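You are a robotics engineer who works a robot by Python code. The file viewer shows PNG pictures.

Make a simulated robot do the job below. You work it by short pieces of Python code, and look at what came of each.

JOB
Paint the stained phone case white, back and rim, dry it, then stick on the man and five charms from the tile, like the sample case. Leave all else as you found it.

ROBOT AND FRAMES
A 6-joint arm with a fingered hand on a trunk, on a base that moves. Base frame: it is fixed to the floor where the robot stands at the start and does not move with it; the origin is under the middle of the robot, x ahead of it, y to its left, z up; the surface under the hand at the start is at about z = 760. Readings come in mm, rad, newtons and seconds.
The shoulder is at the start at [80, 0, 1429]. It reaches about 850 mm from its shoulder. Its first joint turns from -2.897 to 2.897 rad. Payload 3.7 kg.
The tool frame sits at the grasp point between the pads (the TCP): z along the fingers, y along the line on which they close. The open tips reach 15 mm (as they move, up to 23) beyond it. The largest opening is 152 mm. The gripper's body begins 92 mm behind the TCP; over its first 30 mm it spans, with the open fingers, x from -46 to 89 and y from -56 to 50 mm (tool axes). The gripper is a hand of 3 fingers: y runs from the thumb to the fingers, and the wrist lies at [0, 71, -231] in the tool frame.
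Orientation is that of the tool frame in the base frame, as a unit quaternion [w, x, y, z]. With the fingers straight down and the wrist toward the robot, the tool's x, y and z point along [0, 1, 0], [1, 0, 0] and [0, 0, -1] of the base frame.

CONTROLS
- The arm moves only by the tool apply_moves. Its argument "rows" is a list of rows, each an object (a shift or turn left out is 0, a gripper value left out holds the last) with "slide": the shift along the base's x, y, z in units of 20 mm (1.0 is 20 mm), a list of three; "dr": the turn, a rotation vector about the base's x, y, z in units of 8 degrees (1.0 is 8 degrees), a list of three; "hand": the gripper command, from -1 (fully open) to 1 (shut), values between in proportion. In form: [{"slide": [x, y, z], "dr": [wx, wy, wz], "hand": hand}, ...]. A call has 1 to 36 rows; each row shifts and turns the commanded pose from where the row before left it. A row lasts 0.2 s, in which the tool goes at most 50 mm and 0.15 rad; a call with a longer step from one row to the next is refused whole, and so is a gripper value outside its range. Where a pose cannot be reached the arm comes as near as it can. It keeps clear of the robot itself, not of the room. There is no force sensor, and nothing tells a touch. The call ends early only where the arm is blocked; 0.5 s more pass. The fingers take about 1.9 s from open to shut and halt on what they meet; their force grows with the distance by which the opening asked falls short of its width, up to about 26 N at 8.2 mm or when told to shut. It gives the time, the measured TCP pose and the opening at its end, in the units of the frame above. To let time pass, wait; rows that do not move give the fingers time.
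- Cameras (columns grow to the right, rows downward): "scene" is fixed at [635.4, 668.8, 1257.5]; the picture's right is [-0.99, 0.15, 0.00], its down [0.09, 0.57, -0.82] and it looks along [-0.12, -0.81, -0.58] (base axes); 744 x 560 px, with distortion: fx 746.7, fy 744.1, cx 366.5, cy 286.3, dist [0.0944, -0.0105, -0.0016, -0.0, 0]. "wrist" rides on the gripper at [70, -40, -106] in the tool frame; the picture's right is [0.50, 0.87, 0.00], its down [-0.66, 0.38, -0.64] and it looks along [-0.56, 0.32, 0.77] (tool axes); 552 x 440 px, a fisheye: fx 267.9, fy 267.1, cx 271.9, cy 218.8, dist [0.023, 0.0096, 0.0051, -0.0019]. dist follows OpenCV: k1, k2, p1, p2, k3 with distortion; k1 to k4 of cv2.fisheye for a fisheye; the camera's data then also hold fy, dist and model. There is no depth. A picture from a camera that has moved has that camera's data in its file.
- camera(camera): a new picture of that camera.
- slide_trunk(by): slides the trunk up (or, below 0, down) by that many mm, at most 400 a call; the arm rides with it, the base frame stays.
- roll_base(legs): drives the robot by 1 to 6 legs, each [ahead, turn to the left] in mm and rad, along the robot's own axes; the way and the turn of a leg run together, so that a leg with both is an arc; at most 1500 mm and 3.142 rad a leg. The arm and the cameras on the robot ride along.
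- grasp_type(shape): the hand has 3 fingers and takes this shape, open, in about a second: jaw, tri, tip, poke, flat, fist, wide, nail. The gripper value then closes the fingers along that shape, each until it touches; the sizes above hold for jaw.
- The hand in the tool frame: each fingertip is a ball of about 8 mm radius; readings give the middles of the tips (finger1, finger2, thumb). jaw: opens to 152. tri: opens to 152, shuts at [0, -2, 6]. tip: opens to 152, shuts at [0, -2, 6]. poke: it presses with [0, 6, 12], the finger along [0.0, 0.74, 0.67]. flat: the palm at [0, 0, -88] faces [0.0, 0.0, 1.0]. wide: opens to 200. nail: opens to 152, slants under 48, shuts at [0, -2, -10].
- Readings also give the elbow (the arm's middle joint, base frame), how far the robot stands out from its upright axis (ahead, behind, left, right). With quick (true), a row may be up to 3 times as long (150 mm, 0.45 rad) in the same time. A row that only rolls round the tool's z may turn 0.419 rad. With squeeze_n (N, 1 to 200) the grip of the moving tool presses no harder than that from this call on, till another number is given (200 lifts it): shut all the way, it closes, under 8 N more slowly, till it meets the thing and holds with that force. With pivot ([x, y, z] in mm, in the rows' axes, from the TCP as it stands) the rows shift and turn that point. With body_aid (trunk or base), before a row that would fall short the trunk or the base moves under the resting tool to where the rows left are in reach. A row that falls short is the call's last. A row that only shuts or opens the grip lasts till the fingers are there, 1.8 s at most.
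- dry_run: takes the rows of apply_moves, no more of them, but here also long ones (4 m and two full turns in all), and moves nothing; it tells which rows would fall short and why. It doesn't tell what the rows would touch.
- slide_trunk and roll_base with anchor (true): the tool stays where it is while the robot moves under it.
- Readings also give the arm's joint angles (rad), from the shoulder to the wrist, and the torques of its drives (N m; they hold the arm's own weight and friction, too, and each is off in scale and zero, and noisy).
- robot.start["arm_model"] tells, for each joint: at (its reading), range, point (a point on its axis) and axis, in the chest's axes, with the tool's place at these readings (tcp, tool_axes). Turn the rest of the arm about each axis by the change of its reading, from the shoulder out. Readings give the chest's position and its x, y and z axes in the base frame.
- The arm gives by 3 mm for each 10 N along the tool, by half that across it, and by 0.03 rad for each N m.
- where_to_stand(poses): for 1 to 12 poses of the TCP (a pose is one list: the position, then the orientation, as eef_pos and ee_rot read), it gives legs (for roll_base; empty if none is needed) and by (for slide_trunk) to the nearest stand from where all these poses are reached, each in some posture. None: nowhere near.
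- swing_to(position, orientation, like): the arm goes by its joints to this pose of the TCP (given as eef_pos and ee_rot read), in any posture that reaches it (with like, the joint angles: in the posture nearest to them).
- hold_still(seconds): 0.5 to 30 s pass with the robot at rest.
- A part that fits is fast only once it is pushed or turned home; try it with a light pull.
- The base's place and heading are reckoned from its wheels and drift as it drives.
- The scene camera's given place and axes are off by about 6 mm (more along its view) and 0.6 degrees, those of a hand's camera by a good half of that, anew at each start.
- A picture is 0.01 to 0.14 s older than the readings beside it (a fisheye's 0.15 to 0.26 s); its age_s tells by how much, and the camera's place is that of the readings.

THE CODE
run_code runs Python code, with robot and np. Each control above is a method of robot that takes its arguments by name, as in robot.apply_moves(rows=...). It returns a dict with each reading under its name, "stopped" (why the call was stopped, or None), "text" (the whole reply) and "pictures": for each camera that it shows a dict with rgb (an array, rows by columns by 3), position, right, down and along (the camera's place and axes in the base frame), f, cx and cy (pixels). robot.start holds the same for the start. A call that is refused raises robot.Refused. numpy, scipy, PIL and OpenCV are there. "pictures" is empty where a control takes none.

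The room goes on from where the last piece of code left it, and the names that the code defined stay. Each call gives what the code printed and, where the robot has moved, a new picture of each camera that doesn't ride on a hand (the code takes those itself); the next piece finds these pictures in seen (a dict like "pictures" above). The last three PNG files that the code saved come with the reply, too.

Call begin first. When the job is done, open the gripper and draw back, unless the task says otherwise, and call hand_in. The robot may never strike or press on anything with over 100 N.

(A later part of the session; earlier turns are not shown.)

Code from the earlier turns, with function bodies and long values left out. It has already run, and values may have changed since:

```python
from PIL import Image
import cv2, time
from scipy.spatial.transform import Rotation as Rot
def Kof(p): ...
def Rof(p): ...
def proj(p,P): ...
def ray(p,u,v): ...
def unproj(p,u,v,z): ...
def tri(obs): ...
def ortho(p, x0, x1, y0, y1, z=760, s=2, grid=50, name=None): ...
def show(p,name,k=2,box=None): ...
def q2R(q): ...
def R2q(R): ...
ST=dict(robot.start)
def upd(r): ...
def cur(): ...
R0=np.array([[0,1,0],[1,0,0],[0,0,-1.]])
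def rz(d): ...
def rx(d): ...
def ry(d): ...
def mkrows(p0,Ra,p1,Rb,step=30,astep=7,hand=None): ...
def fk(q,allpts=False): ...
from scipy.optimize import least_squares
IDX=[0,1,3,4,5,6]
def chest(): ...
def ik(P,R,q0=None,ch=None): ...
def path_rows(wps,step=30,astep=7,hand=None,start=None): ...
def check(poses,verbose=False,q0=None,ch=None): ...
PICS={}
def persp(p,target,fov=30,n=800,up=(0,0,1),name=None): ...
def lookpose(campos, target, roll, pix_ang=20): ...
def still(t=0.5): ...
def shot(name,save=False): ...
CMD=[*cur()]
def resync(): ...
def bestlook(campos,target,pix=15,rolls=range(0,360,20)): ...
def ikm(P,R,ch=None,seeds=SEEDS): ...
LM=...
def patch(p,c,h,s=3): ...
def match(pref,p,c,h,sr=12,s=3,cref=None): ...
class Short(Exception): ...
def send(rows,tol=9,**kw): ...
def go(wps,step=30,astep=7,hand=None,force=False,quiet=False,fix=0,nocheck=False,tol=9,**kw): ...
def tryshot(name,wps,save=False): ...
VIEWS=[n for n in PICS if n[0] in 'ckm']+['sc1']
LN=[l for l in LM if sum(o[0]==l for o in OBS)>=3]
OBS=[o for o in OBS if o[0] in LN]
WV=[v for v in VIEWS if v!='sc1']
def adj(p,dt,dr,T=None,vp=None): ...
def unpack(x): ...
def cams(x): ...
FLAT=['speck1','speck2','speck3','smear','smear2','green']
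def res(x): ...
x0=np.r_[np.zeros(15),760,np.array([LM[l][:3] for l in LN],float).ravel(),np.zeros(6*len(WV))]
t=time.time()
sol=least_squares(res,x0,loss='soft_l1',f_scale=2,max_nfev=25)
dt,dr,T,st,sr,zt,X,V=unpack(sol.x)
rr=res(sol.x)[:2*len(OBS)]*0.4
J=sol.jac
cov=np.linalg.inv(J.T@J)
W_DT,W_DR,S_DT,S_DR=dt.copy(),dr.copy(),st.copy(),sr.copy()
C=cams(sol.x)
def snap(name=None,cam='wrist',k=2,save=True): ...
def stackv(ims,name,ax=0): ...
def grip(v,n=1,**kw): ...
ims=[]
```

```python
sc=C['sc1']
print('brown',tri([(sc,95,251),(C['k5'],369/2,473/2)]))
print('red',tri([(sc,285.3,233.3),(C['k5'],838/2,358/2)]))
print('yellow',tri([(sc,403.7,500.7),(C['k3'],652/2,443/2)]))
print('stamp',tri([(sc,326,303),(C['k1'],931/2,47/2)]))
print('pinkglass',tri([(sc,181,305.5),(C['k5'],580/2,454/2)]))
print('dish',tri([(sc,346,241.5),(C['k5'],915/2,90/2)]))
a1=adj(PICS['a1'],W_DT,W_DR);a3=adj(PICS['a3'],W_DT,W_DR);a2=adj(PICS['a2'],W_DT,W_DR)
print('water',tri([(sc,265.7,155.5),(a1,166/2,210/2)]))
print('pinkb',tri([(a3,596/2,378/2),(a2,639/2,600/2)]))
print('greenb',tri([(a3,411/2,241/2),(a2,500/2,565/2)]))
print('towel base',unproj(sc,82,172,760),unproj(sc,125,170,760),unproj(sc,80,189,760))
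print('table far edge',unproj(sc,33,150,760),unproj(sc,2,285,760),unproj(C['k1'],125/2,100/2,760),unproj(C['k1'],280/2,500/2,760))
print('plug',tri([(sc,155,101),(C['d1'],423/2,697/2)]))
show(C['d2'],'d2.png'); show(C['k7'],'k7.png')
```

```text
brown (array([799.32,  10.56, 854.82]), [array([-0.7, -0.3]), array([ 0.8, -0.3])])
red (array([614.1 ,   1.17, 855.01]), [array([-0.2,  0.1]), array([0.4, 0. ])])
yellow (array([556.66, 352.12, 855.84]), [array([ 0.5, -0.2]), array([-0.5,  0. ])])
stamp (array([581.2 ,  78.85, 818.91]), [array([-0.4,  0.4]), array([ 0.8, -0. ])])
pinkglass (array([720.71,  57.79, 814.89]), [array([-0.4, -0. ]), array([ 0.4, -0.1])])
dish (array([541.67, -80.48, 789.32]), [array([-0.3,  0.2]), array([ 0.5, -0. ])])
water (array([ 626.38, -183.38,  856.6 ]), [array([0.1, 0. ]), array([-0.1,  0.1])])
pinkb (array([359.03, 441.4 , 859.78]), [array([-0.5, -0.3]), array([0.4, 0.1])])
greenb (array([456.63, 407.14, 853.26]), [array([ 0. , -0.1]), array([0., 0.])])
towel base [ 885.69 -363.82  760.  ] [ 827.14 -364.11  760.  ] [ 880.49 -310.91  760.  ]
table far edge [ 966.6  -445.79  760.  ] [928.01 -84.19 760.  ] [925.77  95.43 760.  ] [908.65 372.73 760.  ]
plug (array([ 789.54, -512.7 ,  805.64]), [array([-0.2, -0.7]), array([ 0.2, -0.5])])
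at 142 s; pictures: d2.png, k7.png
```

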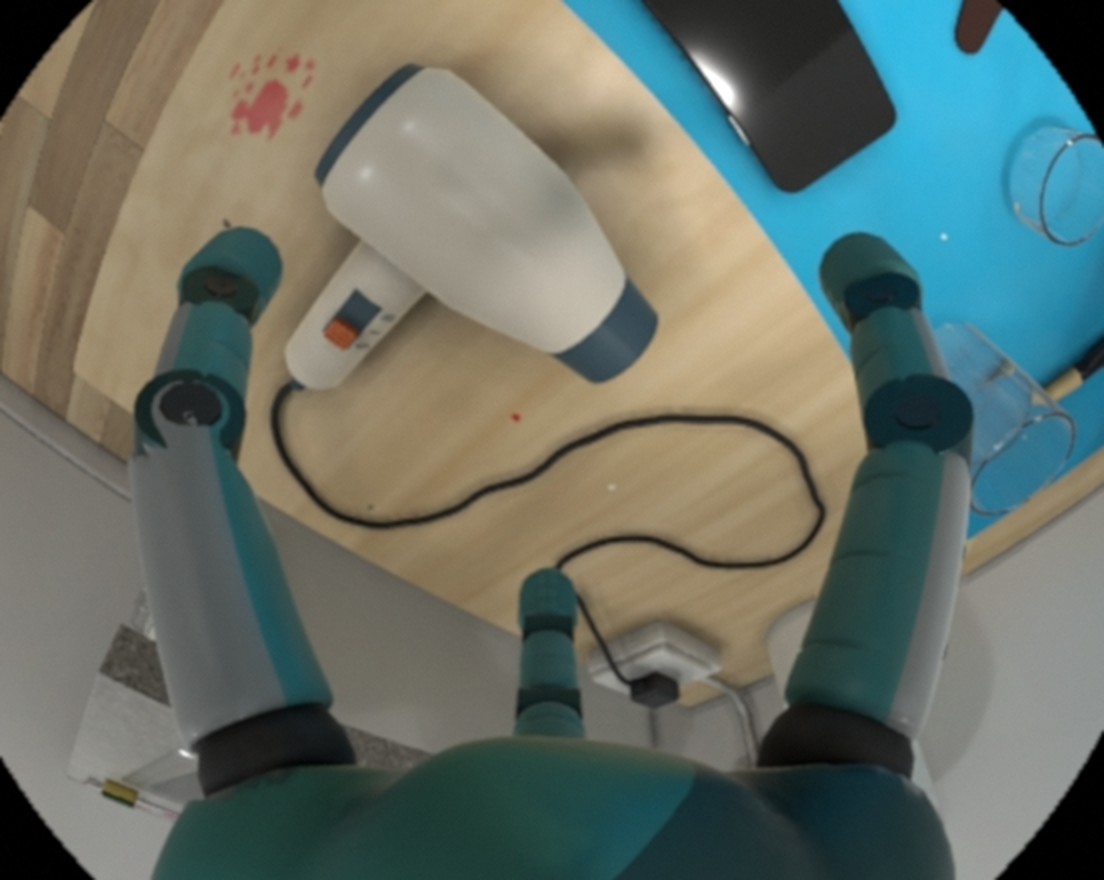

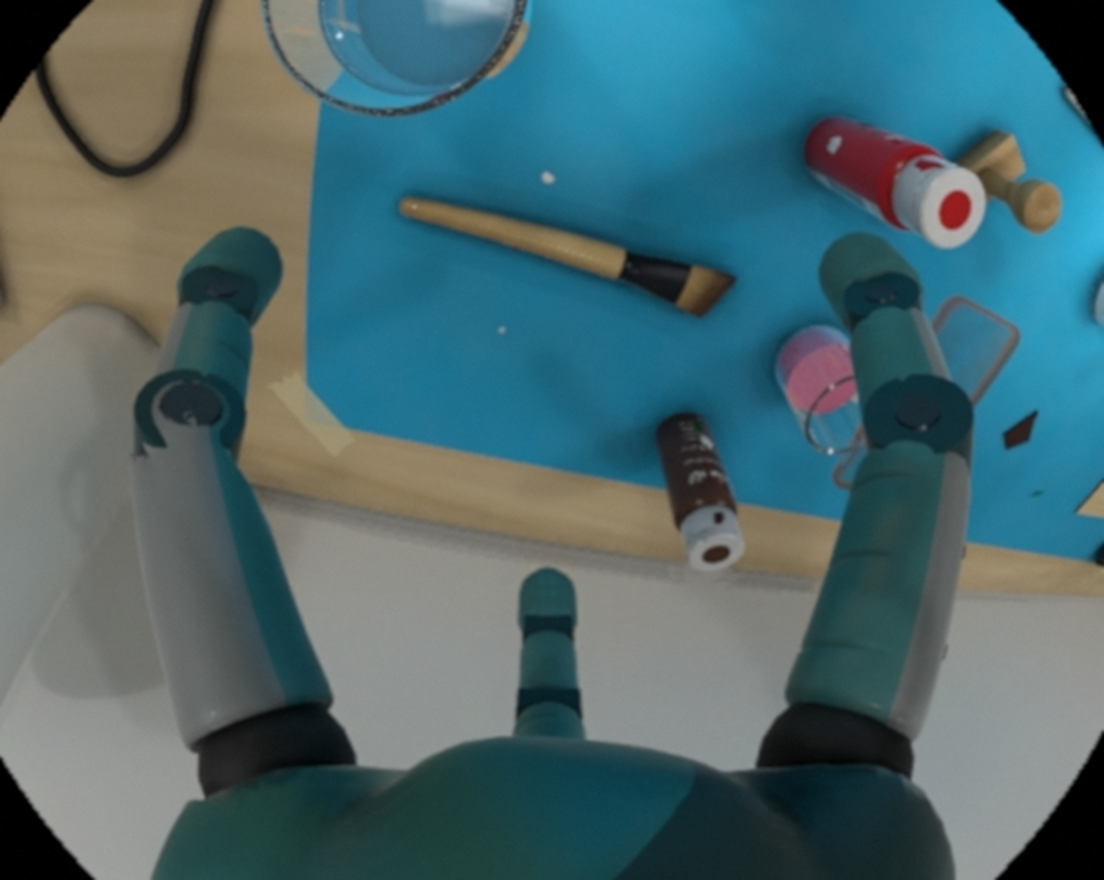

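```python
OBST={'brown':(799,10,19,858),'red':(614,1,19,858),'yellow':(557,352,19,858),'green':(456,407,19,856),'pinkb':(352,432,24,860),'water':(626,-183,37,860),
'pinkg':(721,58,27,816),'dish':(542,-80,30,790),'stamp':(581,79,36,822),'whiteg':(562,264,29,811),'towel':(884,-365,60,1020),'whiteb':(578,662,19,858),'cap':(405,328,17,782),'socket':(790,-510,65,820)}
def hand_spheres(rt=20,nail=False):
    S=[(0,0,-115,52),(0,0,-100,46),(0,20,-155,42),(0,45,-190,45),(0,71,-231,60),(76,-44,-110,22),(48,-28,-118,16)]
    for a in [30,150,270]:
        u=np.array([np.cos(np.radians(a)),np.sin(np.radians(a))])
        rm=36+0.42*rt+(8 if nail else 0)
        pts=[(36,-85,13),((36+rm)/2,-60,12),(rm,-37,13),((rm+rt)/2+2,-14,11),(rt,-10 if nail else 6,8)]
        for r_,z_,s_ in pts: S.append((u[0]*r_,u[1]*r_,z_,s_))
    return np.array(S,float)
def clear(P,R,rt=20,q=None,extra=None,skip=(),nail=False,ch=None):
    S=hand_spheres(rt,nail)
    if extra is not None: S=np.vstack([S,extra])
    W=S[:,:3]@R.T+P;rad=S[:,3]
    if q is not None:
        c,Rc=ch or chest();pts=fk(q,True)[2]@Rc.T+c
        e,w=pts[3],pts[5]
        W=np.vstack([W,[e+(w-e)*t for t in np.linspace(0,1,6)]]);rad=np.r_[rad,62,55,50,50,50,55]
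    best=(1e9,None)
    for n,(x,y,r,top) in OBST.items():
        if n in skip: continue
        dh=np.hypot(W[:,0]-x,W[:,1]-y)-r;dz=W[:,2]-top
        d=np.where((dh>0)&(dz>0),np.hypot(dh,dz),np.maximum(dh,dz))-rad
        if d.min()<best[0]: best=(round(d.min(),1),n,int(d.argmin()))
    return best
def RB(az,th,phi=17.7):
    t=np.radians(th)
    Rt=np.array([[np.cos(t),0,np.sin(t)],[0,-1,0],[np.sin(t),0,-np.cos(t)]])
    return rz(az)@Rt@rz(-phi)
TIP=np.array([-109,-4.9,5.])
for cz in [1430,1330]:
  ch=(np.array([190,0,cz],float),np.eye(3))
  print('chest',cz)
  for nm,Tp in [('near',(640,160,770)),('far',(795,170,770)),('dip',(562,264,767))]:
    for az in [-85,-40,5,50,95]:
      line=''
      for th in [60,75,90]:
        R=RB(az,th);P=np.array(Tp)-R@TIP
        q,e=ikm(P,R,ch,seeds=[np.array([0,0.2,0,1.6,s5,s6,s7]) for s5,s6,s7 in [(0.8,-1,1.5),(0,0.5,1.5),(-0.8,-1,-2),(1.5,-.8,0),(-1.5,-.8,2.8)]])
        line+=' | %s e%.0f %s'%(np.round(q[IDX],1),e,clear(P,R,20,q,ch=ch)[:2])
      print(nm,az,line.replace('np.float64',''))
```

```text
chest 1430
near -85  | [-0.7  0.7  0.2 -1.2 -1.1 -2.5] e4 ((45.4), 'pinkg') | [-0.8  0.7  0.2 -1.2 -1.2 -2.5] e40 ((36.0), 'yellow') | [-0.9  0.7  0.2 -1.3 -1.3 -2.6] e79 ((-12.6), 'yellow')
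near -40  | [-0.7  0.1  1.2 -0.9 -0.7  2.9] e0 ((55.9), 'stamp') | [-0.9  0.2  0.9  1.7  0.8  0.2] e0 ((40.2), 'whiteg') | [-1.   0.4  0.2 -1.9 -1.1 -2.5] e12 ((12.3), 'whiteg')
near 5  | [-0.4 -0.1  1.4  0.8 -0.6  0.7] e0 ((57.8), 'stamp') | [-0.5 -0.2  1.3  1.5 -0.3 -0.1] e0 ((44.6), 'stamp') | [-0.6 -0.1  1.  -0.3  0.5  1.6] e0 ((32.6), 'stamp')
near 50  | [-0.1  0.1  1.2  1.  -1.5 -0.1] e0 ((50.1), 'stamp') | [ 0.1  0.   1.1  1.2 -1.5 -0.5] e0 ((28.8), 'stamp') | [ 0.2  0.1  0.7  1.3 -1.6 -1. ] e0 ((1.5), 'stamp')
near 95  | [-0.1  0.6  0.4  0.6 -1.8 -0.8] e0 ((47.2), 'stamp') | [ 0.1  0.6  0.2  0.7 -1.8 -1.1] e21 ((14.7), 'red') | [ 0.2  0.6  0.2  0.7 -1.9 -1.2] e52 ((-26.4), 'red')
far -85  | [-0.5  0.8  0.2  2.   0.7  0.5] e70 ((77.6), 'brown') | [-0.6  0.8  0.2  1.8  0.9  0.5] e99 ((99.8), 'pinkg') | [-0.7  0.8  0.2  1.7  0.9  0.4] e133 ((110.7), 'yellow')
far -40  | [-0.5  0.7  0.2  1.5  0.3  0.4] e17 ((97.4), 'pinkg') | [-0.6  0.6  0.2  1.2  0.5  0.6] e30 ((70.2), 'yellow') | [-0.7  0.6  0.2  1.   0.6  0.7] e54 ((2.8), 'yellow')
far 5  | [-0.3  0.5  0.7  1.2 -0.6  0.2] e0 ((98.5), 'pinkg') | [-0.3  0.3  0.7  1.8 -0.5 -0.5] e0 ((71.8), 'stamp') | [-0.4  0.4  0.2 -0.6  0.7  1.7] e8 ((14.9), 'stamp')
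far 50  | [-0.1  0.7  0.2  1.  -1.2 -0.4] e21 ((72.2), 'pinkg') | [-0.   0.6  0.2  1.2 -1.2 -0.7] e24 ((41.8), 'pinkg') | [ 0.1  0.6  0.2  1.4 -1.3 -1. ] e41 ((4.1), 'red')
far 95  | [-0.1  0.8  0.2  0.6 -1.6 -0.7] e74 ((58.8), 'brown') | [ 0.   0.8  0.2  0.7 -1.6 -0.9] e93 ((18.5), 'brown') | [ 0.1  0.7  0.2  0.8 -1.7 -1. ] e120 ((-21.7), 'brown')
dip -85  | [-1.   0.7  0.2 -1.  -1.3 -2.4] e20 ((13.6), 'yellow') | [-1.1  0.7  0.2 -1.1 -1.3 -2.5] e61 ((-9.7), 'yellow') | [-1.2  0.7  0.2 -1.1 -1.4 -2.6] e104 ((-27.4), 'yellow')
dip -40  | [-1.1  0.3  1.   2.1  0.9  0.1] e0 ((10.8), 'yellow') | [-1.3  0.6  0.2 -1.5 -1.  -2.5] e2 ((-3.5), 'yellow') | [-1.3  0.5  0.2 -1.6 -1.2 -2.6] e38 ((-19.3), 'pinkb')
dip 5  | [-0.9 -0.1  1.4 -0.1 -0.4  1.8] e0 ((-3.5), 'yellow') | [-1.1 -0.1  1.2  1.6  0.3  0. ] e0 ((-1.9), 'yellow') | [-1.3  0.   0.9  0.9  0.7  0.7] e0 ((5.2), 'yellow')
dip 50  | [-0.5 -0.   1.4  1.  -1.1  0.2] e0 ((-8.2), 'yellow') | [-0.4 -0.1  1.3  1.3 -1.1 -0.3] e0 ((13.2), 'yellow') | [-0.3 -0.1  1.   1.6 -1.2 -0.9] e0 ((21.1), 'whiteg')
dip 95  | [-0.4  0.3  1.   0.8 -1.8 -0.5] e0 ((16.2), 'yellow') | [-0.2  0.4  0.6  0.9 -1.8 -0.9] e0 ((26.7), 'whiteg') | [-0.1  0.5  0.2  0.9 -1.7 -1.2] e22 ((-21.7), 'red')
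chest 1330
near -85  | [-0.8  0.5  1.  -1.  -1.4 -3. ] e10 ((45.4), 'pinkg') | [-0.8  0.7  0.5 -1.2 -1.4 -2.8] e0 ((36.0), 'yellow') | [-0.9  0.8  0.2 -1.3 -1.5 -2.8] e35 ((-12.6), 'yellow')
near -40  | [-0.7  0.1  1.7 -0.6 -0.9  2.5] e0 ((55.9), 'stamp') | [-0.9  0.1  1.5 -1.1 -0.9  2.8] e0 ((40.2), 'whiteg') | [-1.   0.1  1.2 -1.4 -1.   3. ] e8 ((12.3), 'whiteg')
near 5  | [-0.4 -0.1  1.9  0.5 -0.9  1.1] e0 ((57.8), 'stamp') | [-0.5 -0.3  1.8  0.6 -0.5  0.8] e0 ((44.6), 'stamp') | [-0.6 -0.3  1.6  1.9 -0.1 -0.6] e0 ((32.6), 'stamp')
near 50  | [-0.1  0.   1.7  1.  -1.7  0.3] e0 ((50.1), 'stamp') | [ 0.1 -0.1  1.6  1.2 -1.6 -0.1] e0 ((28.8), 'stamp') | [ 0.2 -0.1  1.4  1.3 -1.7 -0.5] e0 ((1.5), 'stamp')
near 95  | [-0.1  0.8  0.3  0.6 -2.  -0.8] e45 ((47.2), 'stamp') | [ 0.1  0.8  0.   0.7 -1.9 -1.1] e22 ((14.7), 'red') | [ 0.2  0.8  0.1  0.7 -2.  -1.3] e6 ((-26.4), 'red')
far -85  | [-0.6  0.9  0.2  2.   1.   0.3] e31 ((77.6), 'brown') | [-0.6  0.9  0.2 -1.2 -1.  -2.8] e60 ((99.8), 'pinkg') | [-0.7  0.9  0.2 -1.4 -1.1 -2.9] e93 ((87.5), 'yellow')
far -40  | [-0.5  0.5  1.  -0.6 -0.6  2.4] e0 ((97.4), 'pinkg') | [-0.6  0.5  0.9 -1.2 -0.6  2.9] e0 ((70.2), 'yellow') | [-0.7  0.7  0.2  1.2  0.8  0.5] e3 ((2.8), 'yellow')
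far 5  | [-0.3  0.3  1.3  0.7 -0.9  0.9] e0 ((98.5), 'pinkg') | [-0.3  0.2  1.4  0.9 -0.6  0.5] e0 ((71.8), 'stamp') | [-0.4  0.1  1.2  1.6 -0.4 -0.4] e0 ((14.9), 'stamp')
far 50  | [-0.1  0.6  0.9  1.  -1.6  0. ] e0 ((72.2), 'pinkg') | [ 0.   0.4  0.9  1.2 -1.5 -0.3] e0 ((41.8), 'pinkg') | [ 0.1  0.5  0.7  1.4 -1.5 -0.7] e0 ((4.1), 'red')
far 95  | [-0.1  0.9  0.2  0.6 -1.8 -0.7] e38 ((58.8), 'brown') | [ 0.   0.9  0.2  0.8 -1.9 -0.8] e55 ((18.5), 'brown') | [ 0.1  0.8  0.2  0.9 -1.9 -1. ] e79 ((-21.7), 'brown')
dip -85  | [-1.   0.6  0.9 -1.  -1.6 -2.8] e0 ((13.6), 'yellow') | [-1.1  0.8  0.2 -1.1 -1.5 -2.6] e20 ((-9.7), 'yellow') | [-1.2  0.8  0.2 -1.2 -1.6 -2.7] e62 ((-27.4), 'yellow')
dip -40  | [-1.1  0.2  1.5 -0.9 -1.2  2.8] e0 ((10.8), 'yellow') | [-1.3  0.3  1.2 -1.2 -1.2  3. ] e3 ((-3.5), 'yellow') | [-1.3  0.4  0.7 -1.5 -1.3 -3. ] e0 ((-19.3), 'pinkb')
dip 5  | [-0.9 -0.1  1.8 -0.  -0.7  1.8] e0 ((-3.5), 'yellow') | [-1.1 -0.2  1.7 -0.6 -0.5  2.2] e0 ((-1.9), 'yellow') | [-1.3 -0.2  1.5  1.6  0.5 -0.1] e0 ((5.2), 'yellow')
dip 50  | [-0.5 -0.1  1.8  0.9 -1.3  0.5] e0 ((-8.2), 'yellow') | [-0.4 -0.2  1.8  1.1 -1.2  0.1] e0 ((13.2), 'yellow') | [-0.3 -0.3  1.6  1.5 -1.2 -0.4] e0 ((21.1), 'whiteg')
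dip 95  | [-0.4  0.2  1.5  1.  -2.  -0.1] e15 ((16.2), 'yellow') | [-0.2  0.1  1.4  1.1 -2.  -0.4] e17 ((26.7), 'whiteg') | [-0.1  0.2  1.   1.2 -2.  -0.8] e24 ((-23.7), 'red')
at 142 s; pictures: none, as the robot has not moved
```

```python
def trunk(z):
    upd(robot.slide_trunk(by=float(z-ST['chest position'][2]),anchor=True)); resync(); print('chest',ST['chest position'],ST['eef_pos'])
def pathclear(wps,rt=20,extra=None,skip=(),nail=False,step=15):
    rows,poses=path_rows(wps,step,5,start=(CMD[0],CMD[1]))
    q=np.array(ST['joint angles']);best=(1e9,);we=0
    for p,R in poses:
        q,e=ik(p,R,q);we=max(we,e)
        c=clear(p,R,rt,q,extra,skip,nail)
        if c[0]<best[0]: best=c+(np.round(p),)
    return best,round(we,1),q
upd(robot.grasp_type(shape='jaw')); resync()
go([((640,20,920),rz(-130)@R0)])
trunk(1335)
grip(0.3)
Rg=rz(183.2)@R0
Pg=np.array([714.5-4.9,-128.3,774.])
print(pathclear([((Pg[0],Pg[1],910),Rg),(Pg,Rg)],rt=35))
go([((Pg[0],Pg[1],910),Rg),((Pg[0],Pg[1],815),Rg)],fix=1)
a=shot('b1',True)
ortho(a,670,760,-200,0,z=766,s=6,grid=10,name='o.png'); print(ST['fingertips'])
```

```text
t 144.7 at [639.4  19.8 921.1] err [-0.6 -0.2  1.1] aerr [0.04 0.11 0.12] gap 151.2 q [ 0.1   0.1   0.    1.83  0.56 -1.5   2.25]
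chest [189.8, -0.5, 1336.8] [641.4, 20.6, 921.1]
((np.float64(11.5), 'water', 9, array([ 710., -128.,  815.])), np.float64(0.0), array([ 0.34,  0.28,  0.  ,  1.37,  0.3 , -1.01,  2.67]))
t 152.3 at [ 707.8 -127.8  815.2] err [-1.8  0.5  0.2] aerr [-0.16 -0.   -0.12] gap 53.1 q [ 0.34  0.28  0.    1.53  0.27 -1.16  2.72]
[[29.8, 17.2, 5.8], [-29.4, 17.8, 5.7], [-0.1, -34.4, 6.0]]
at 153 s; pictures: scene, b1.png, o.png
```

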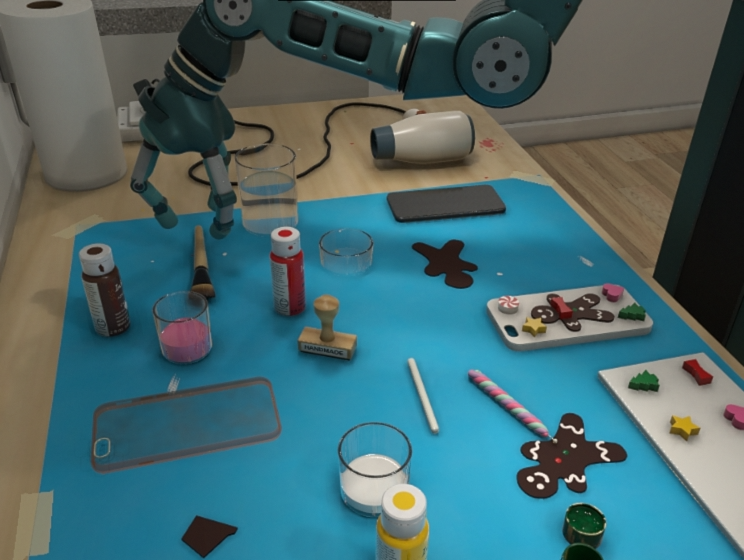

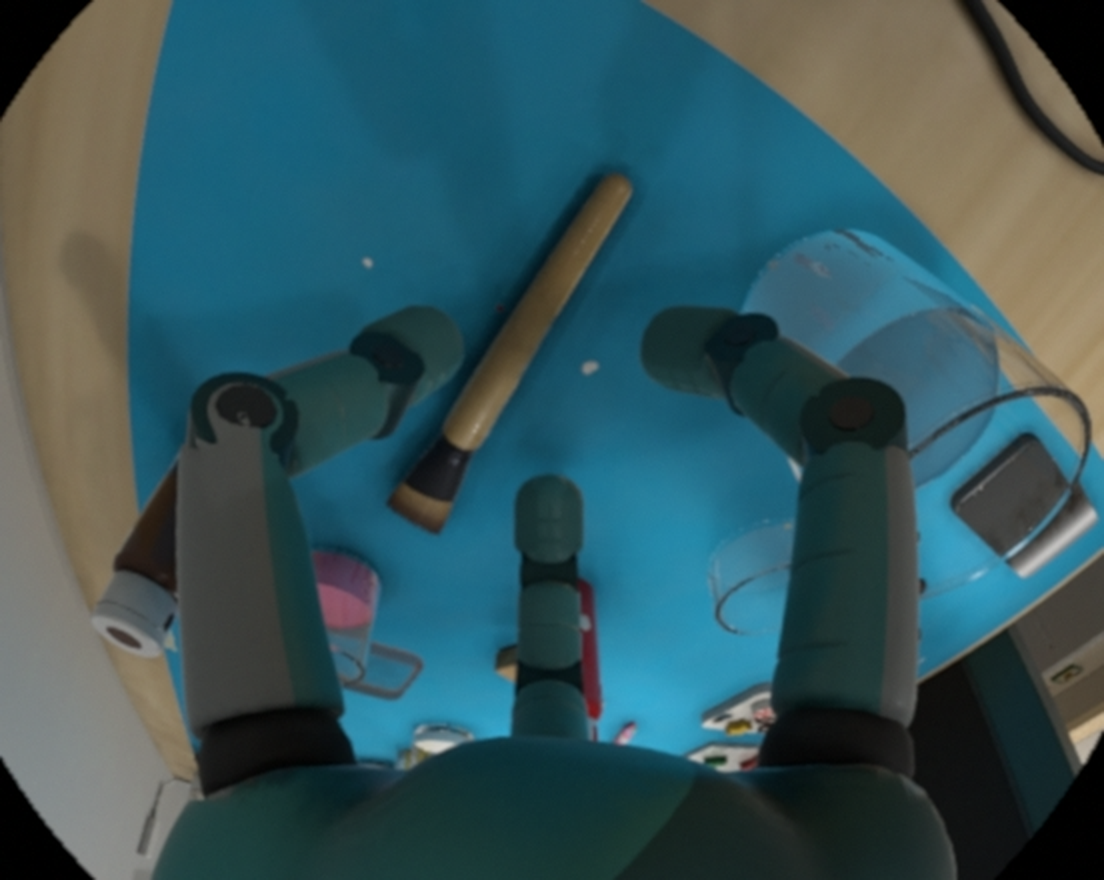

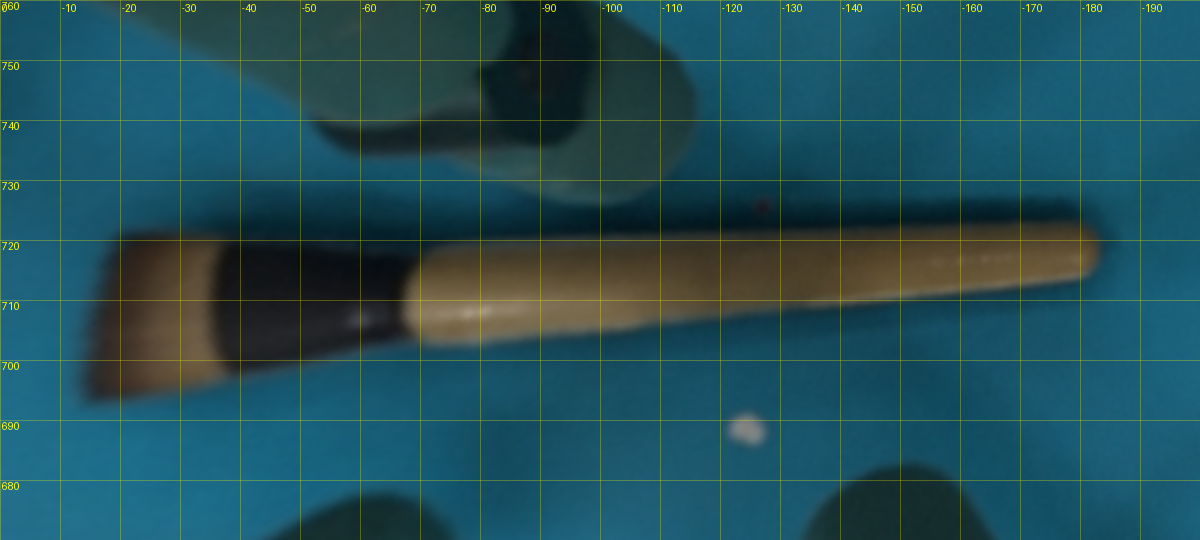

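```python
grip(0.45)
go([((Pg[0],Pg[1],785),Rg)],step=10,fix=1)
go([((Pg[0],Pg[1],774.3),Rg)],step=4,fix=1)
a=shot('b2',True)
```

```text
t 155.4 at [ 710.2 -127.5  785. ] err [0.6 0.8 0. ] aerr [ 0.01 -0.49  0.36] gap 41.3 q [ 0.34  0.27  0.    1.42  0.29 -1.05  2.68]
t 156.9 at [ 710.  -129.   774.3] err [ 0.4 -0.7  0. ] aerr [-0.33  0.15 -0.2 ] gap 42.0 q [ 0.34  0.28  0.    1.37  0.29 -1.02  2.68]
at 157 s; pictures: scene, b2.png
```

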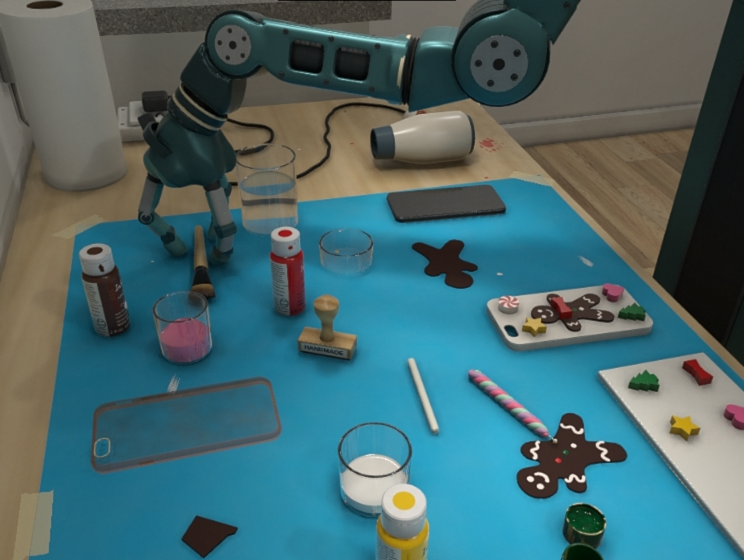

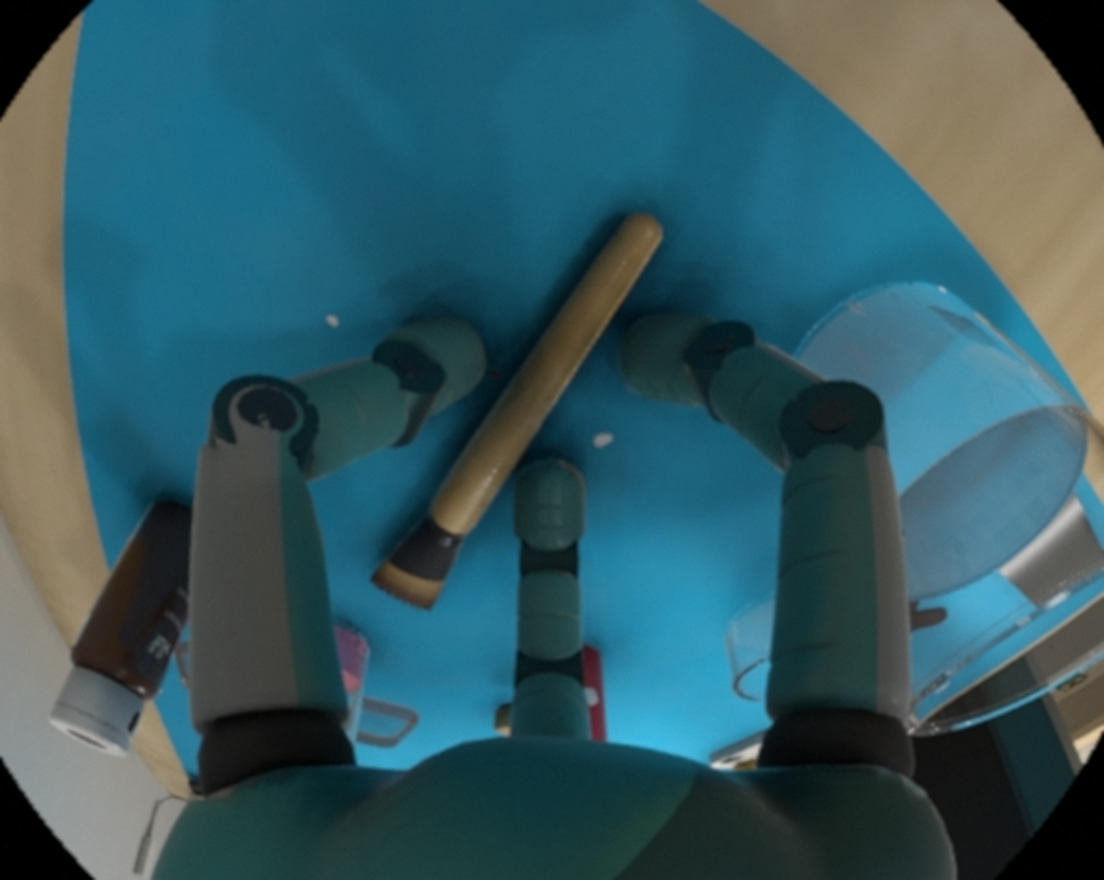

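```python
grip(1,squeeze_n=6); grip(1,2); print(ST['finger_gap'],ST['fingertips'],ST['eef_pos'])
grip(1,3,squeeze_n=20); print(ST['finger_gap'],ST['fingertips'],ST['eef_pos'])
a=shot('b3'); PICKPOSE=cur()
go([((Pg[0],Pg[1],800),Rg)],step=6); print(ST['finger_gap'],ST['fingertips'])
b=shot('b4')
stackv([a['rgb'],b['rgb']],'o.png',1); Image.open('o.png').resize((1656,660),Image.LANCZOS).save('o.png')
```

```text
14.7 [[10.4, 7.0, 5.9], [-11.7, 6.8, 5.9], [0.2, -18.4, 6.4]] [710.9, -129.0, 776.0]
11.3 [[5.2, 3.4, 5.6], [-6.0, 2.7, 4.2], [0.2, -18.4, 6.4]] [711.8, -128.8, 775.1]
t 161.7 at [ 711.4 -127.9  798.4] err [ 1.8  0.4 -1.6] aerr [-0.09  0.4  -0.2 ] gap 9.4 q [ 0.34  0.29  0.    1.46  0.27 -1.11  2.71]
9.4 [[5.7, 2.9, 6.4], [-6.6, 3.8, 5.0], [1.2, -18.2, 5.3]]
at 162 s; pictures: scene, o.png
```

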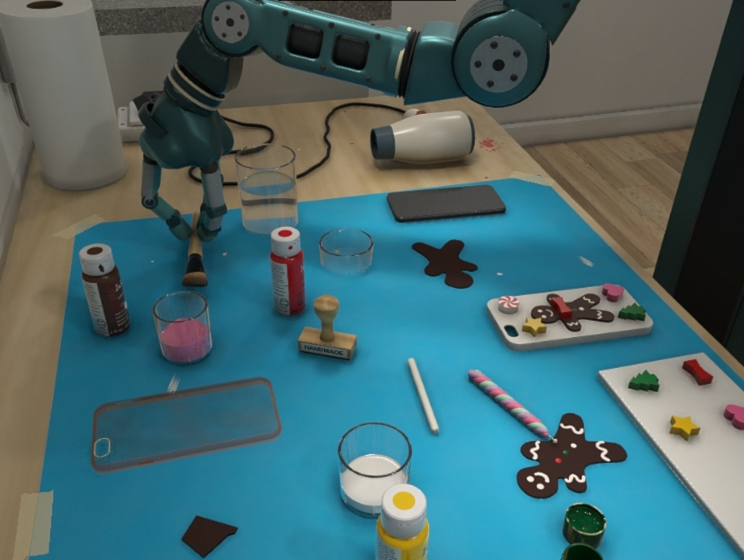

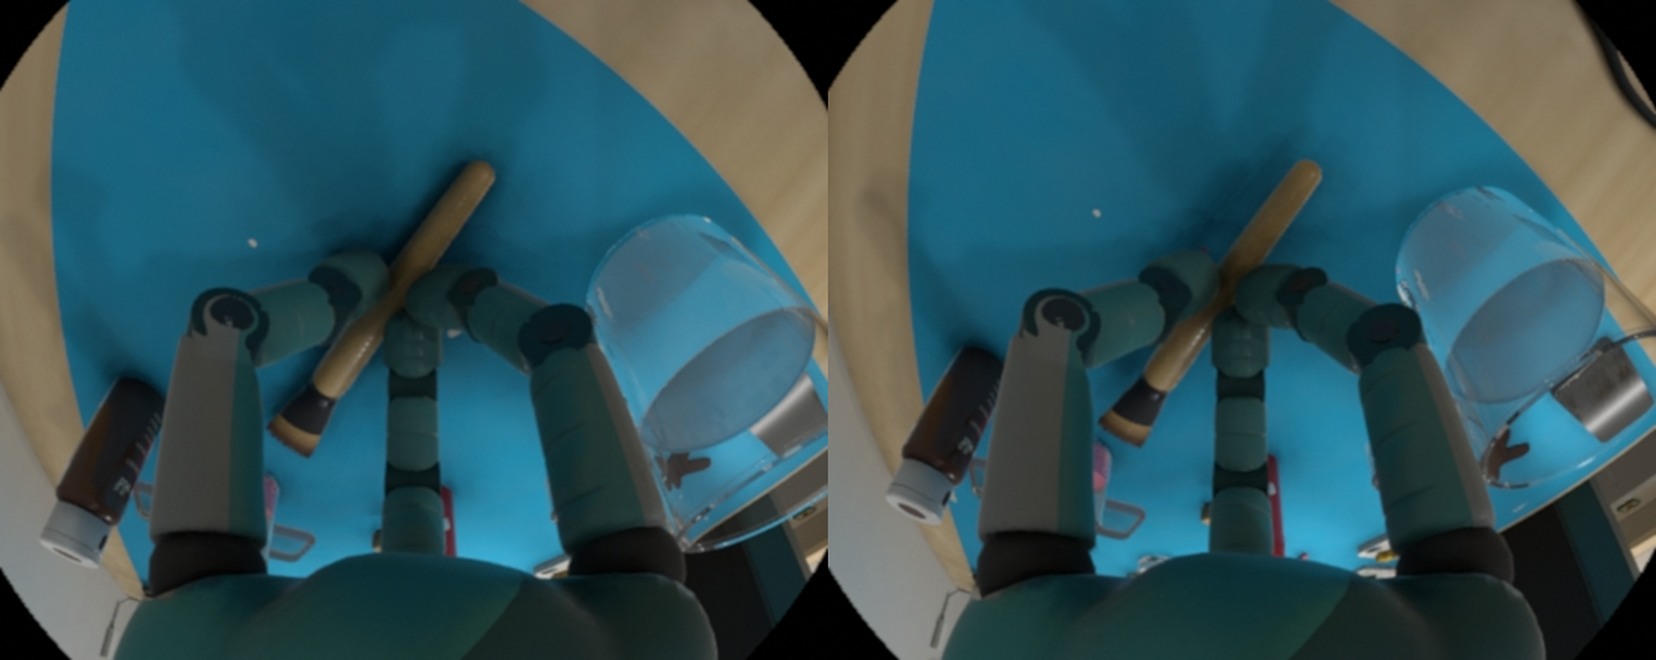

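```python
go([((Pg[0],Pg[1],905),Rg)],step=12)
go([((720,60,930),rz(-135)@R0),((715,190,880),RB(-10,45,0))],step=20,astep=5)
a=shot('b5',True); s=snap('b5s',cam='scene',save=False); print(ST['finger_gap'],ST['fingertips'])
u=proj(s,cur()[0]);print(u)
show(s,'o.png',4,(int(u[0])-110,int(u[1])-100,int(u[0])+150,int(u[1])+150)); print(int(u[0])-110,int(u[1])-100)
```

```text
t 164.4 at [ 708.1 -129.3  904.1] err [-1.5 -1.  -0.9] aerr [-0.09  0.4  -0.2 ] gap 9.5 q [ 0.34  0.35  0.    1.77  0.25 -1.47  2.81]
t 169.3 at [715.5 191.2 878.4] err [ 0.5  1.2 -1.6] aerr [ 0.19 -0.01 -0.36] gap 9.5 q [-0.5   0.04  0.    1.82  0.2  -0.89  1.91]
9.5 [[5.9, 3.8, 6.4], [-6.6, 3.8, 5.0], [1.2, -18.2, 5.3]]
[167.28 340.56]
57 240
at 170 s; pictures: scene, b5.png, o.png
```

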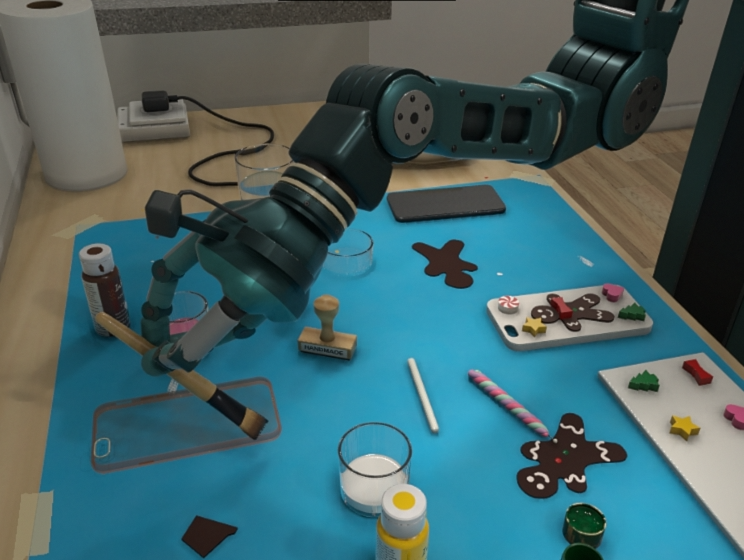

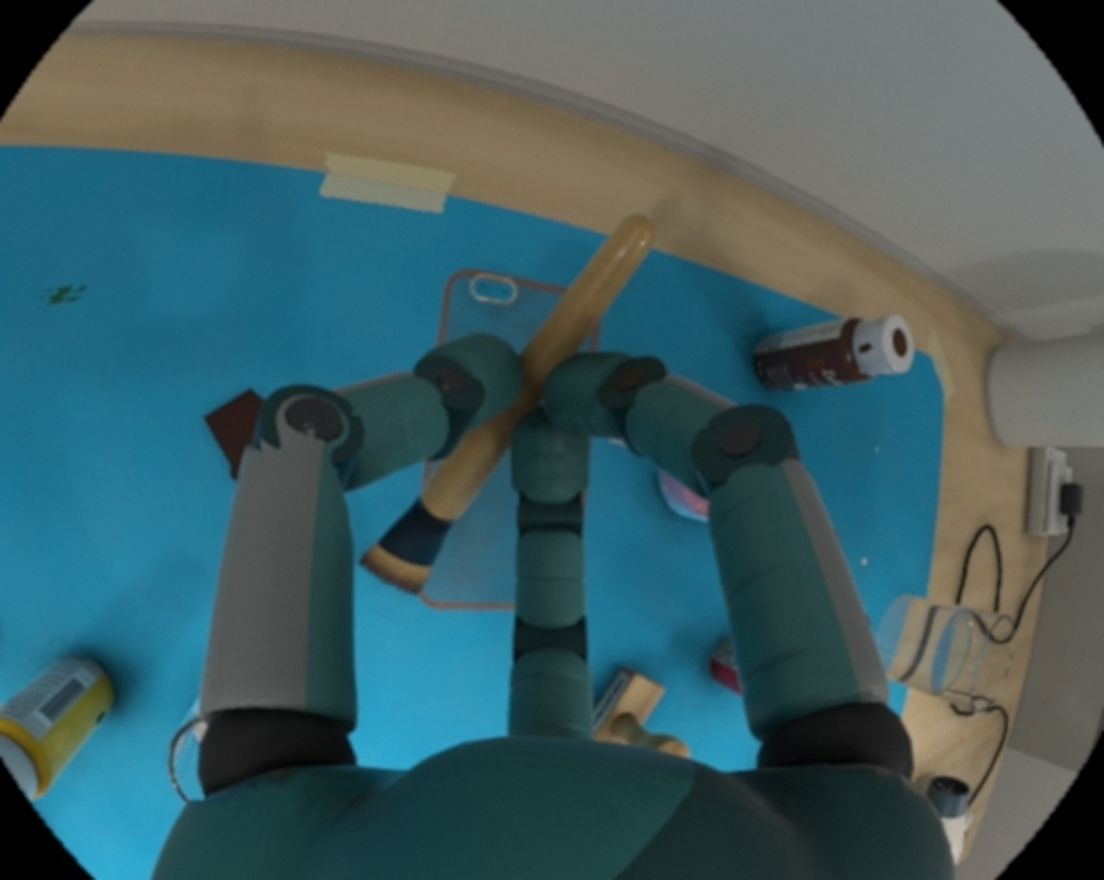

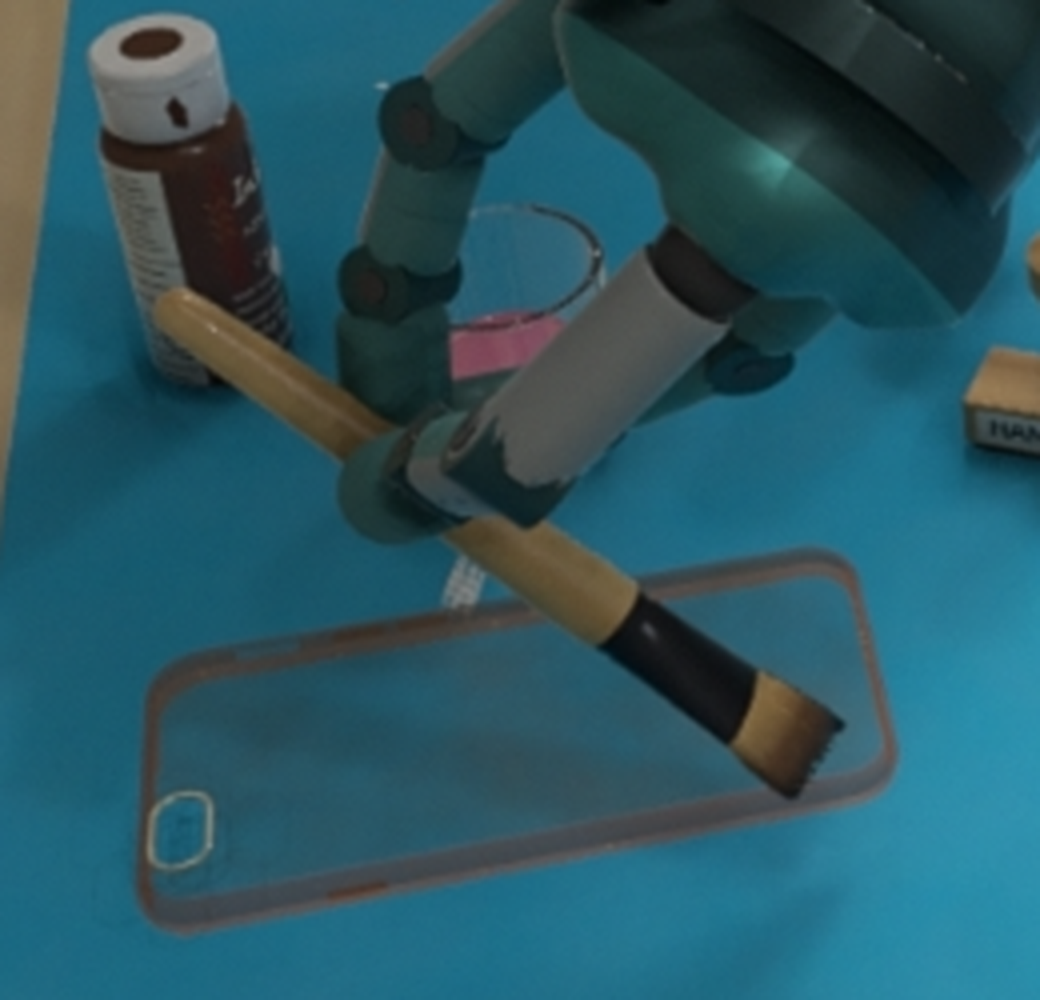

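```python
def intool(X,p): return p['tcp'][1].T@(X-p['tcp'][0])
def f4(u,v,x0,y0,k): return ((u+.5)/k-.5+x0,(v+.5)/k-.5+y0)
for nm,(su,sv),(wu,wv) in [('end',(178,312),(636,233)),('short',(793,797),(362,560)),('long',(843,725),(418,592)),('ferr',(618,620),(432,512))]:
    X,e=tri([(s,*f4(su,sv,57,240,4)),(a,*f4(wu,wv,0,0,2))]);print(nm,intool(X,a),e)
show(a,'o.png',8,(160,230,260,320))
```

```text
end [48.19 -4.74 14.11] [array([1.3, 0.6]), array([ 1.1, -1.9])]
short [-105.79  -21.8    12.64] [array([ 0.2, -0.2]), array([-0.1, -0.2])]
long [-114.17    4.94   12.64] [array([ 0.1, -0.2]), array([-0.2, -0.2])]
ferr [-55.53 -11.21   7.5 ] [array([ 2.8, -1.1]), array([-0.4, -3.6])]
at 170 s; pictures: o.png
```

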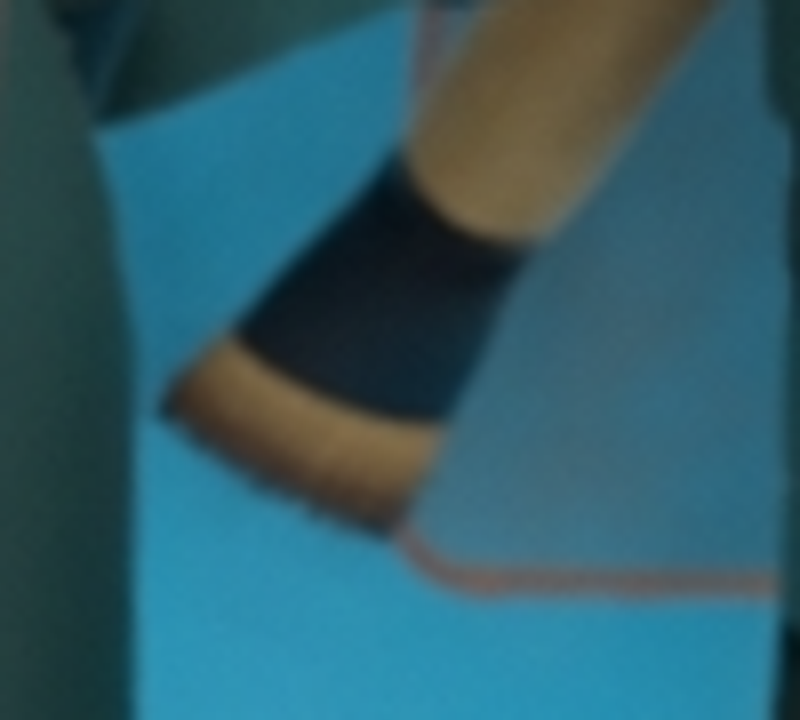

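```python
go([((720,60,930),rz(-135)@R0),((711,-128.5,905),Rg)],step=20,astep=5)
go([((707.5,-128.5,790),Rg)],step=12,fix=1)
go([((707.5,-128.5,779),Rg)],step=3)
a=shot('b6')
grip(0.75,squeeze_n=8);grip(0.55); 
b=shot('b7')
go([((708,-128.5,810),Rg)],step=10)
upd(robot.grasp_type(shape='jaw')) if False else None
c=shot('b8')
stackv([a['rgb'],b['rgb'],c['rgb']],'o.png',1)
ortho(c,670,760,-200,0,z=766,s=6,grid=10,name='o2.png');
```

```text
t 174.6 at [ 711.2 -128.7  902.5] err [ 0.2 -0.2 -2.5] aerr [-0.01  0.49  0.04] gap 9.3 q [ 0.34  0.36  0.    1.76  0.25 -1.47  2.8 ]
t 177.4 at [ 707.2 -128.7  789.8] err [-0.3 -0.2 -0.2] aerr [-0.16 -0.    0.2 ] gap 9.3 q [ 0.34  0.27  0.    1.44  0.29 -1.07  2.68]
t 178.5 at [ 709.1 -127.9  781.1] err [1.6 0.6 2.1] aerr [-0.16 -0.17  0.2 ] gap 9.4 q [ 0.34  0.27  0.    1.4   0.3  -1.03  2.67]
t 182.6 at [ 708.8 -129.6  810.7] err [ 0.8 -1.1  0.7] aerr [-0.24 -0.09  0.2 ] gap 34.9 q [ 0.35  0.28  0.    1.51  0.28 -1.15  2.71]
at 183 s; pictures: scene, o.png, o2.png
```

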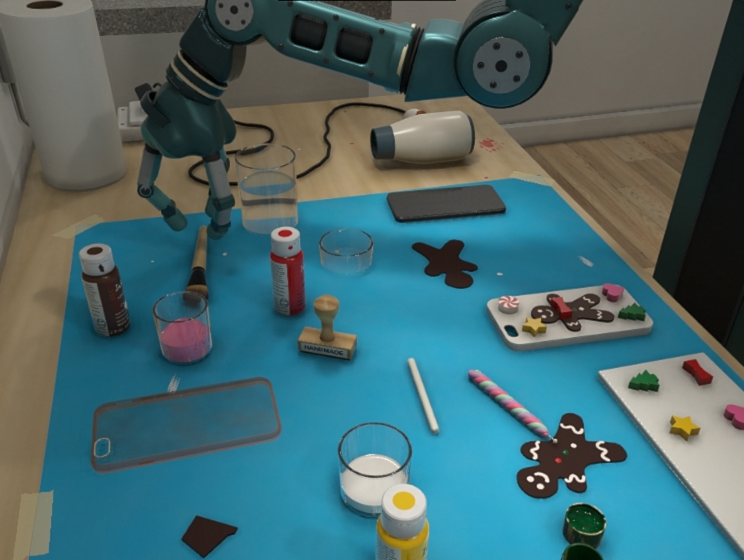

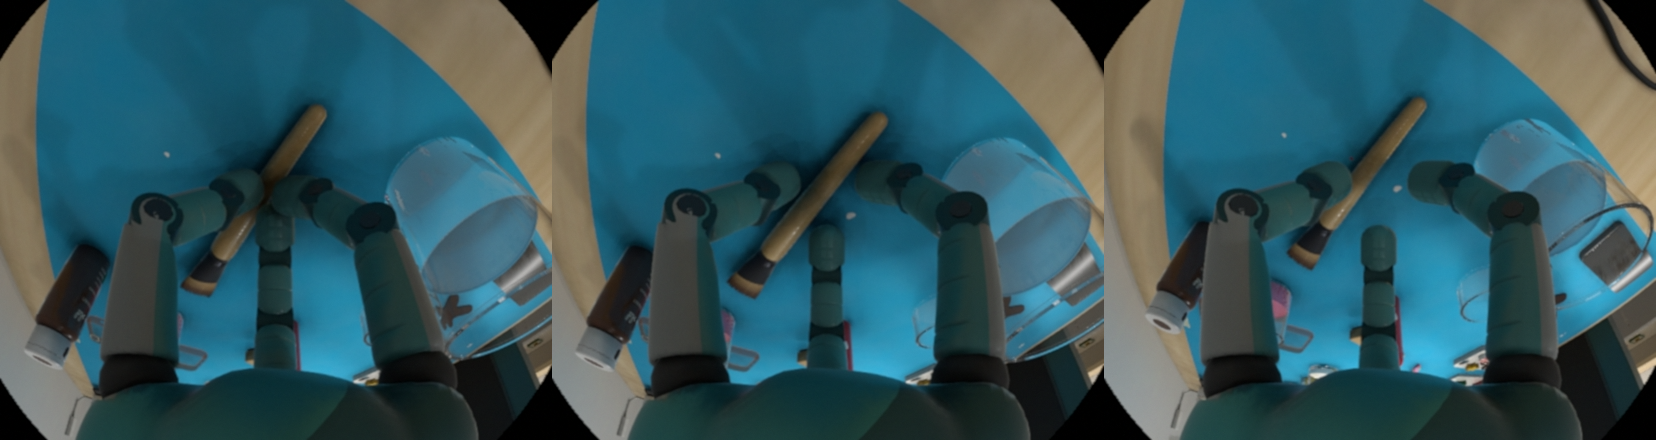

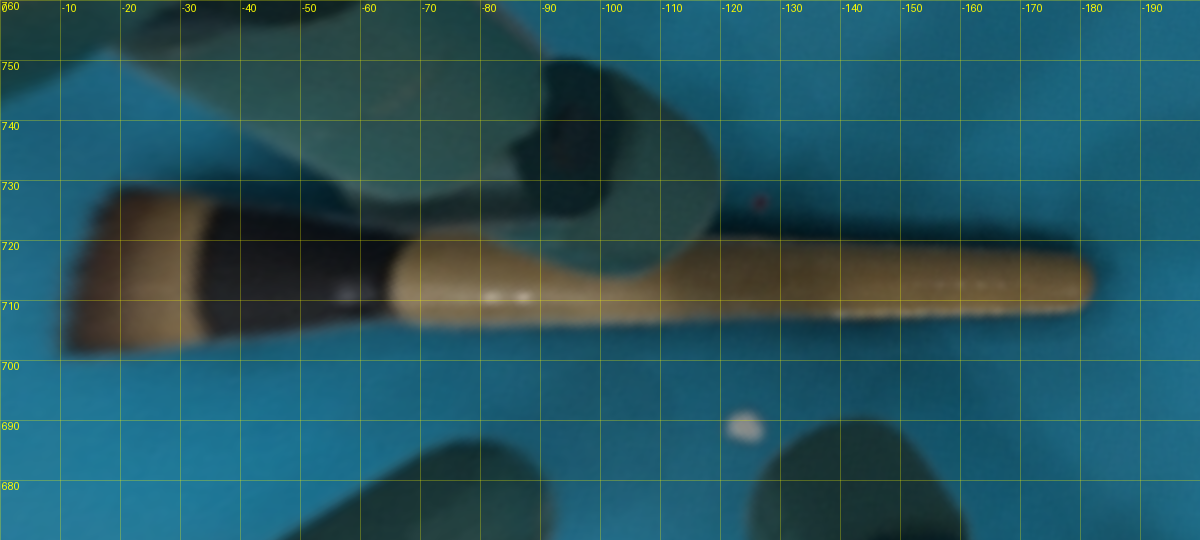

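```python
go([((712,-125,905),Rg)],step=20)
upd(robot.grasp_type(shape='nail'))
grip(0.5); print(ST['fingertips'],ST['finger_gap'])
Rg=rz(179.3)@R0
Pg=np.array([713.6-4.5,-127,770.])
go([((Pg[0],Pg[1],800),Rg),((Pg[0],Pg[1],772),Rg,8)],step=15,fix=1)
for z in [768,765,763,761,759]:
    go([((Pg[0],Pg[1],z),Rg)],step=2); print(ST['fingertips'],ST['joint torques'])
    if ST['eef_pos'][2]-z>1.8: break
a=shot('b9',True)
```

```text
t 184.6 at [ 713.3 -126.3  905.2] err [ 1.3 -1.3  0.2] aerr [-0.24 -0.09  0.2 ] gap 35.1 q [ 0.33  0.36  0.    1.76  0.25 -1.46  2.81]
[[22.9, 14.2, -9.6], [-23.3, 13.3, -10.4], [-0.4, -28.5, -10.0]] 38.3
t 191.7 at [ 707.7 -126.2  772.8] err [-1.4  0.8  0.8] aerr [ 0.08 -0.08 -0.27] gap 38.5 q [ 0.33  0.27  0.    1.38  0.24 -0.99  2.77]
t 192.4 at [ 708.9 -125.1  768.1] err [-0.2  1.9  0.1] aerr [ 0.   -0.   -0.27] gap 38.5 q [ 0.33  0.27  0.    1.36  0.24 -0.97  2.77]
[[22.9, 14.2, -9.6], [-23.3, 14.4, -9.4], [-0.4, -28.5, -10.0]] [0.38, 10.65, 0.4, 5.06, 0.19, 0.75, 0.03]
t 193.0 at [ 709.5 -126.5  767.1] err [0.4 0.5 2.1] aerr [ 0.   -0.   -0.27] gap 38.5 q [ 0.33  0.27  0.    1.35  0.24 -0.96  2.76]
[[22.9, 14.2, -9.6], [-23.3, 14.4, -9.4], [-0.4, -28.5, -10.0]] [-0.14, 10.91, 0.14, 5.02, 0.09, 0.77, 0.07]
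at 194 s; pictures: scene, b9.png
```

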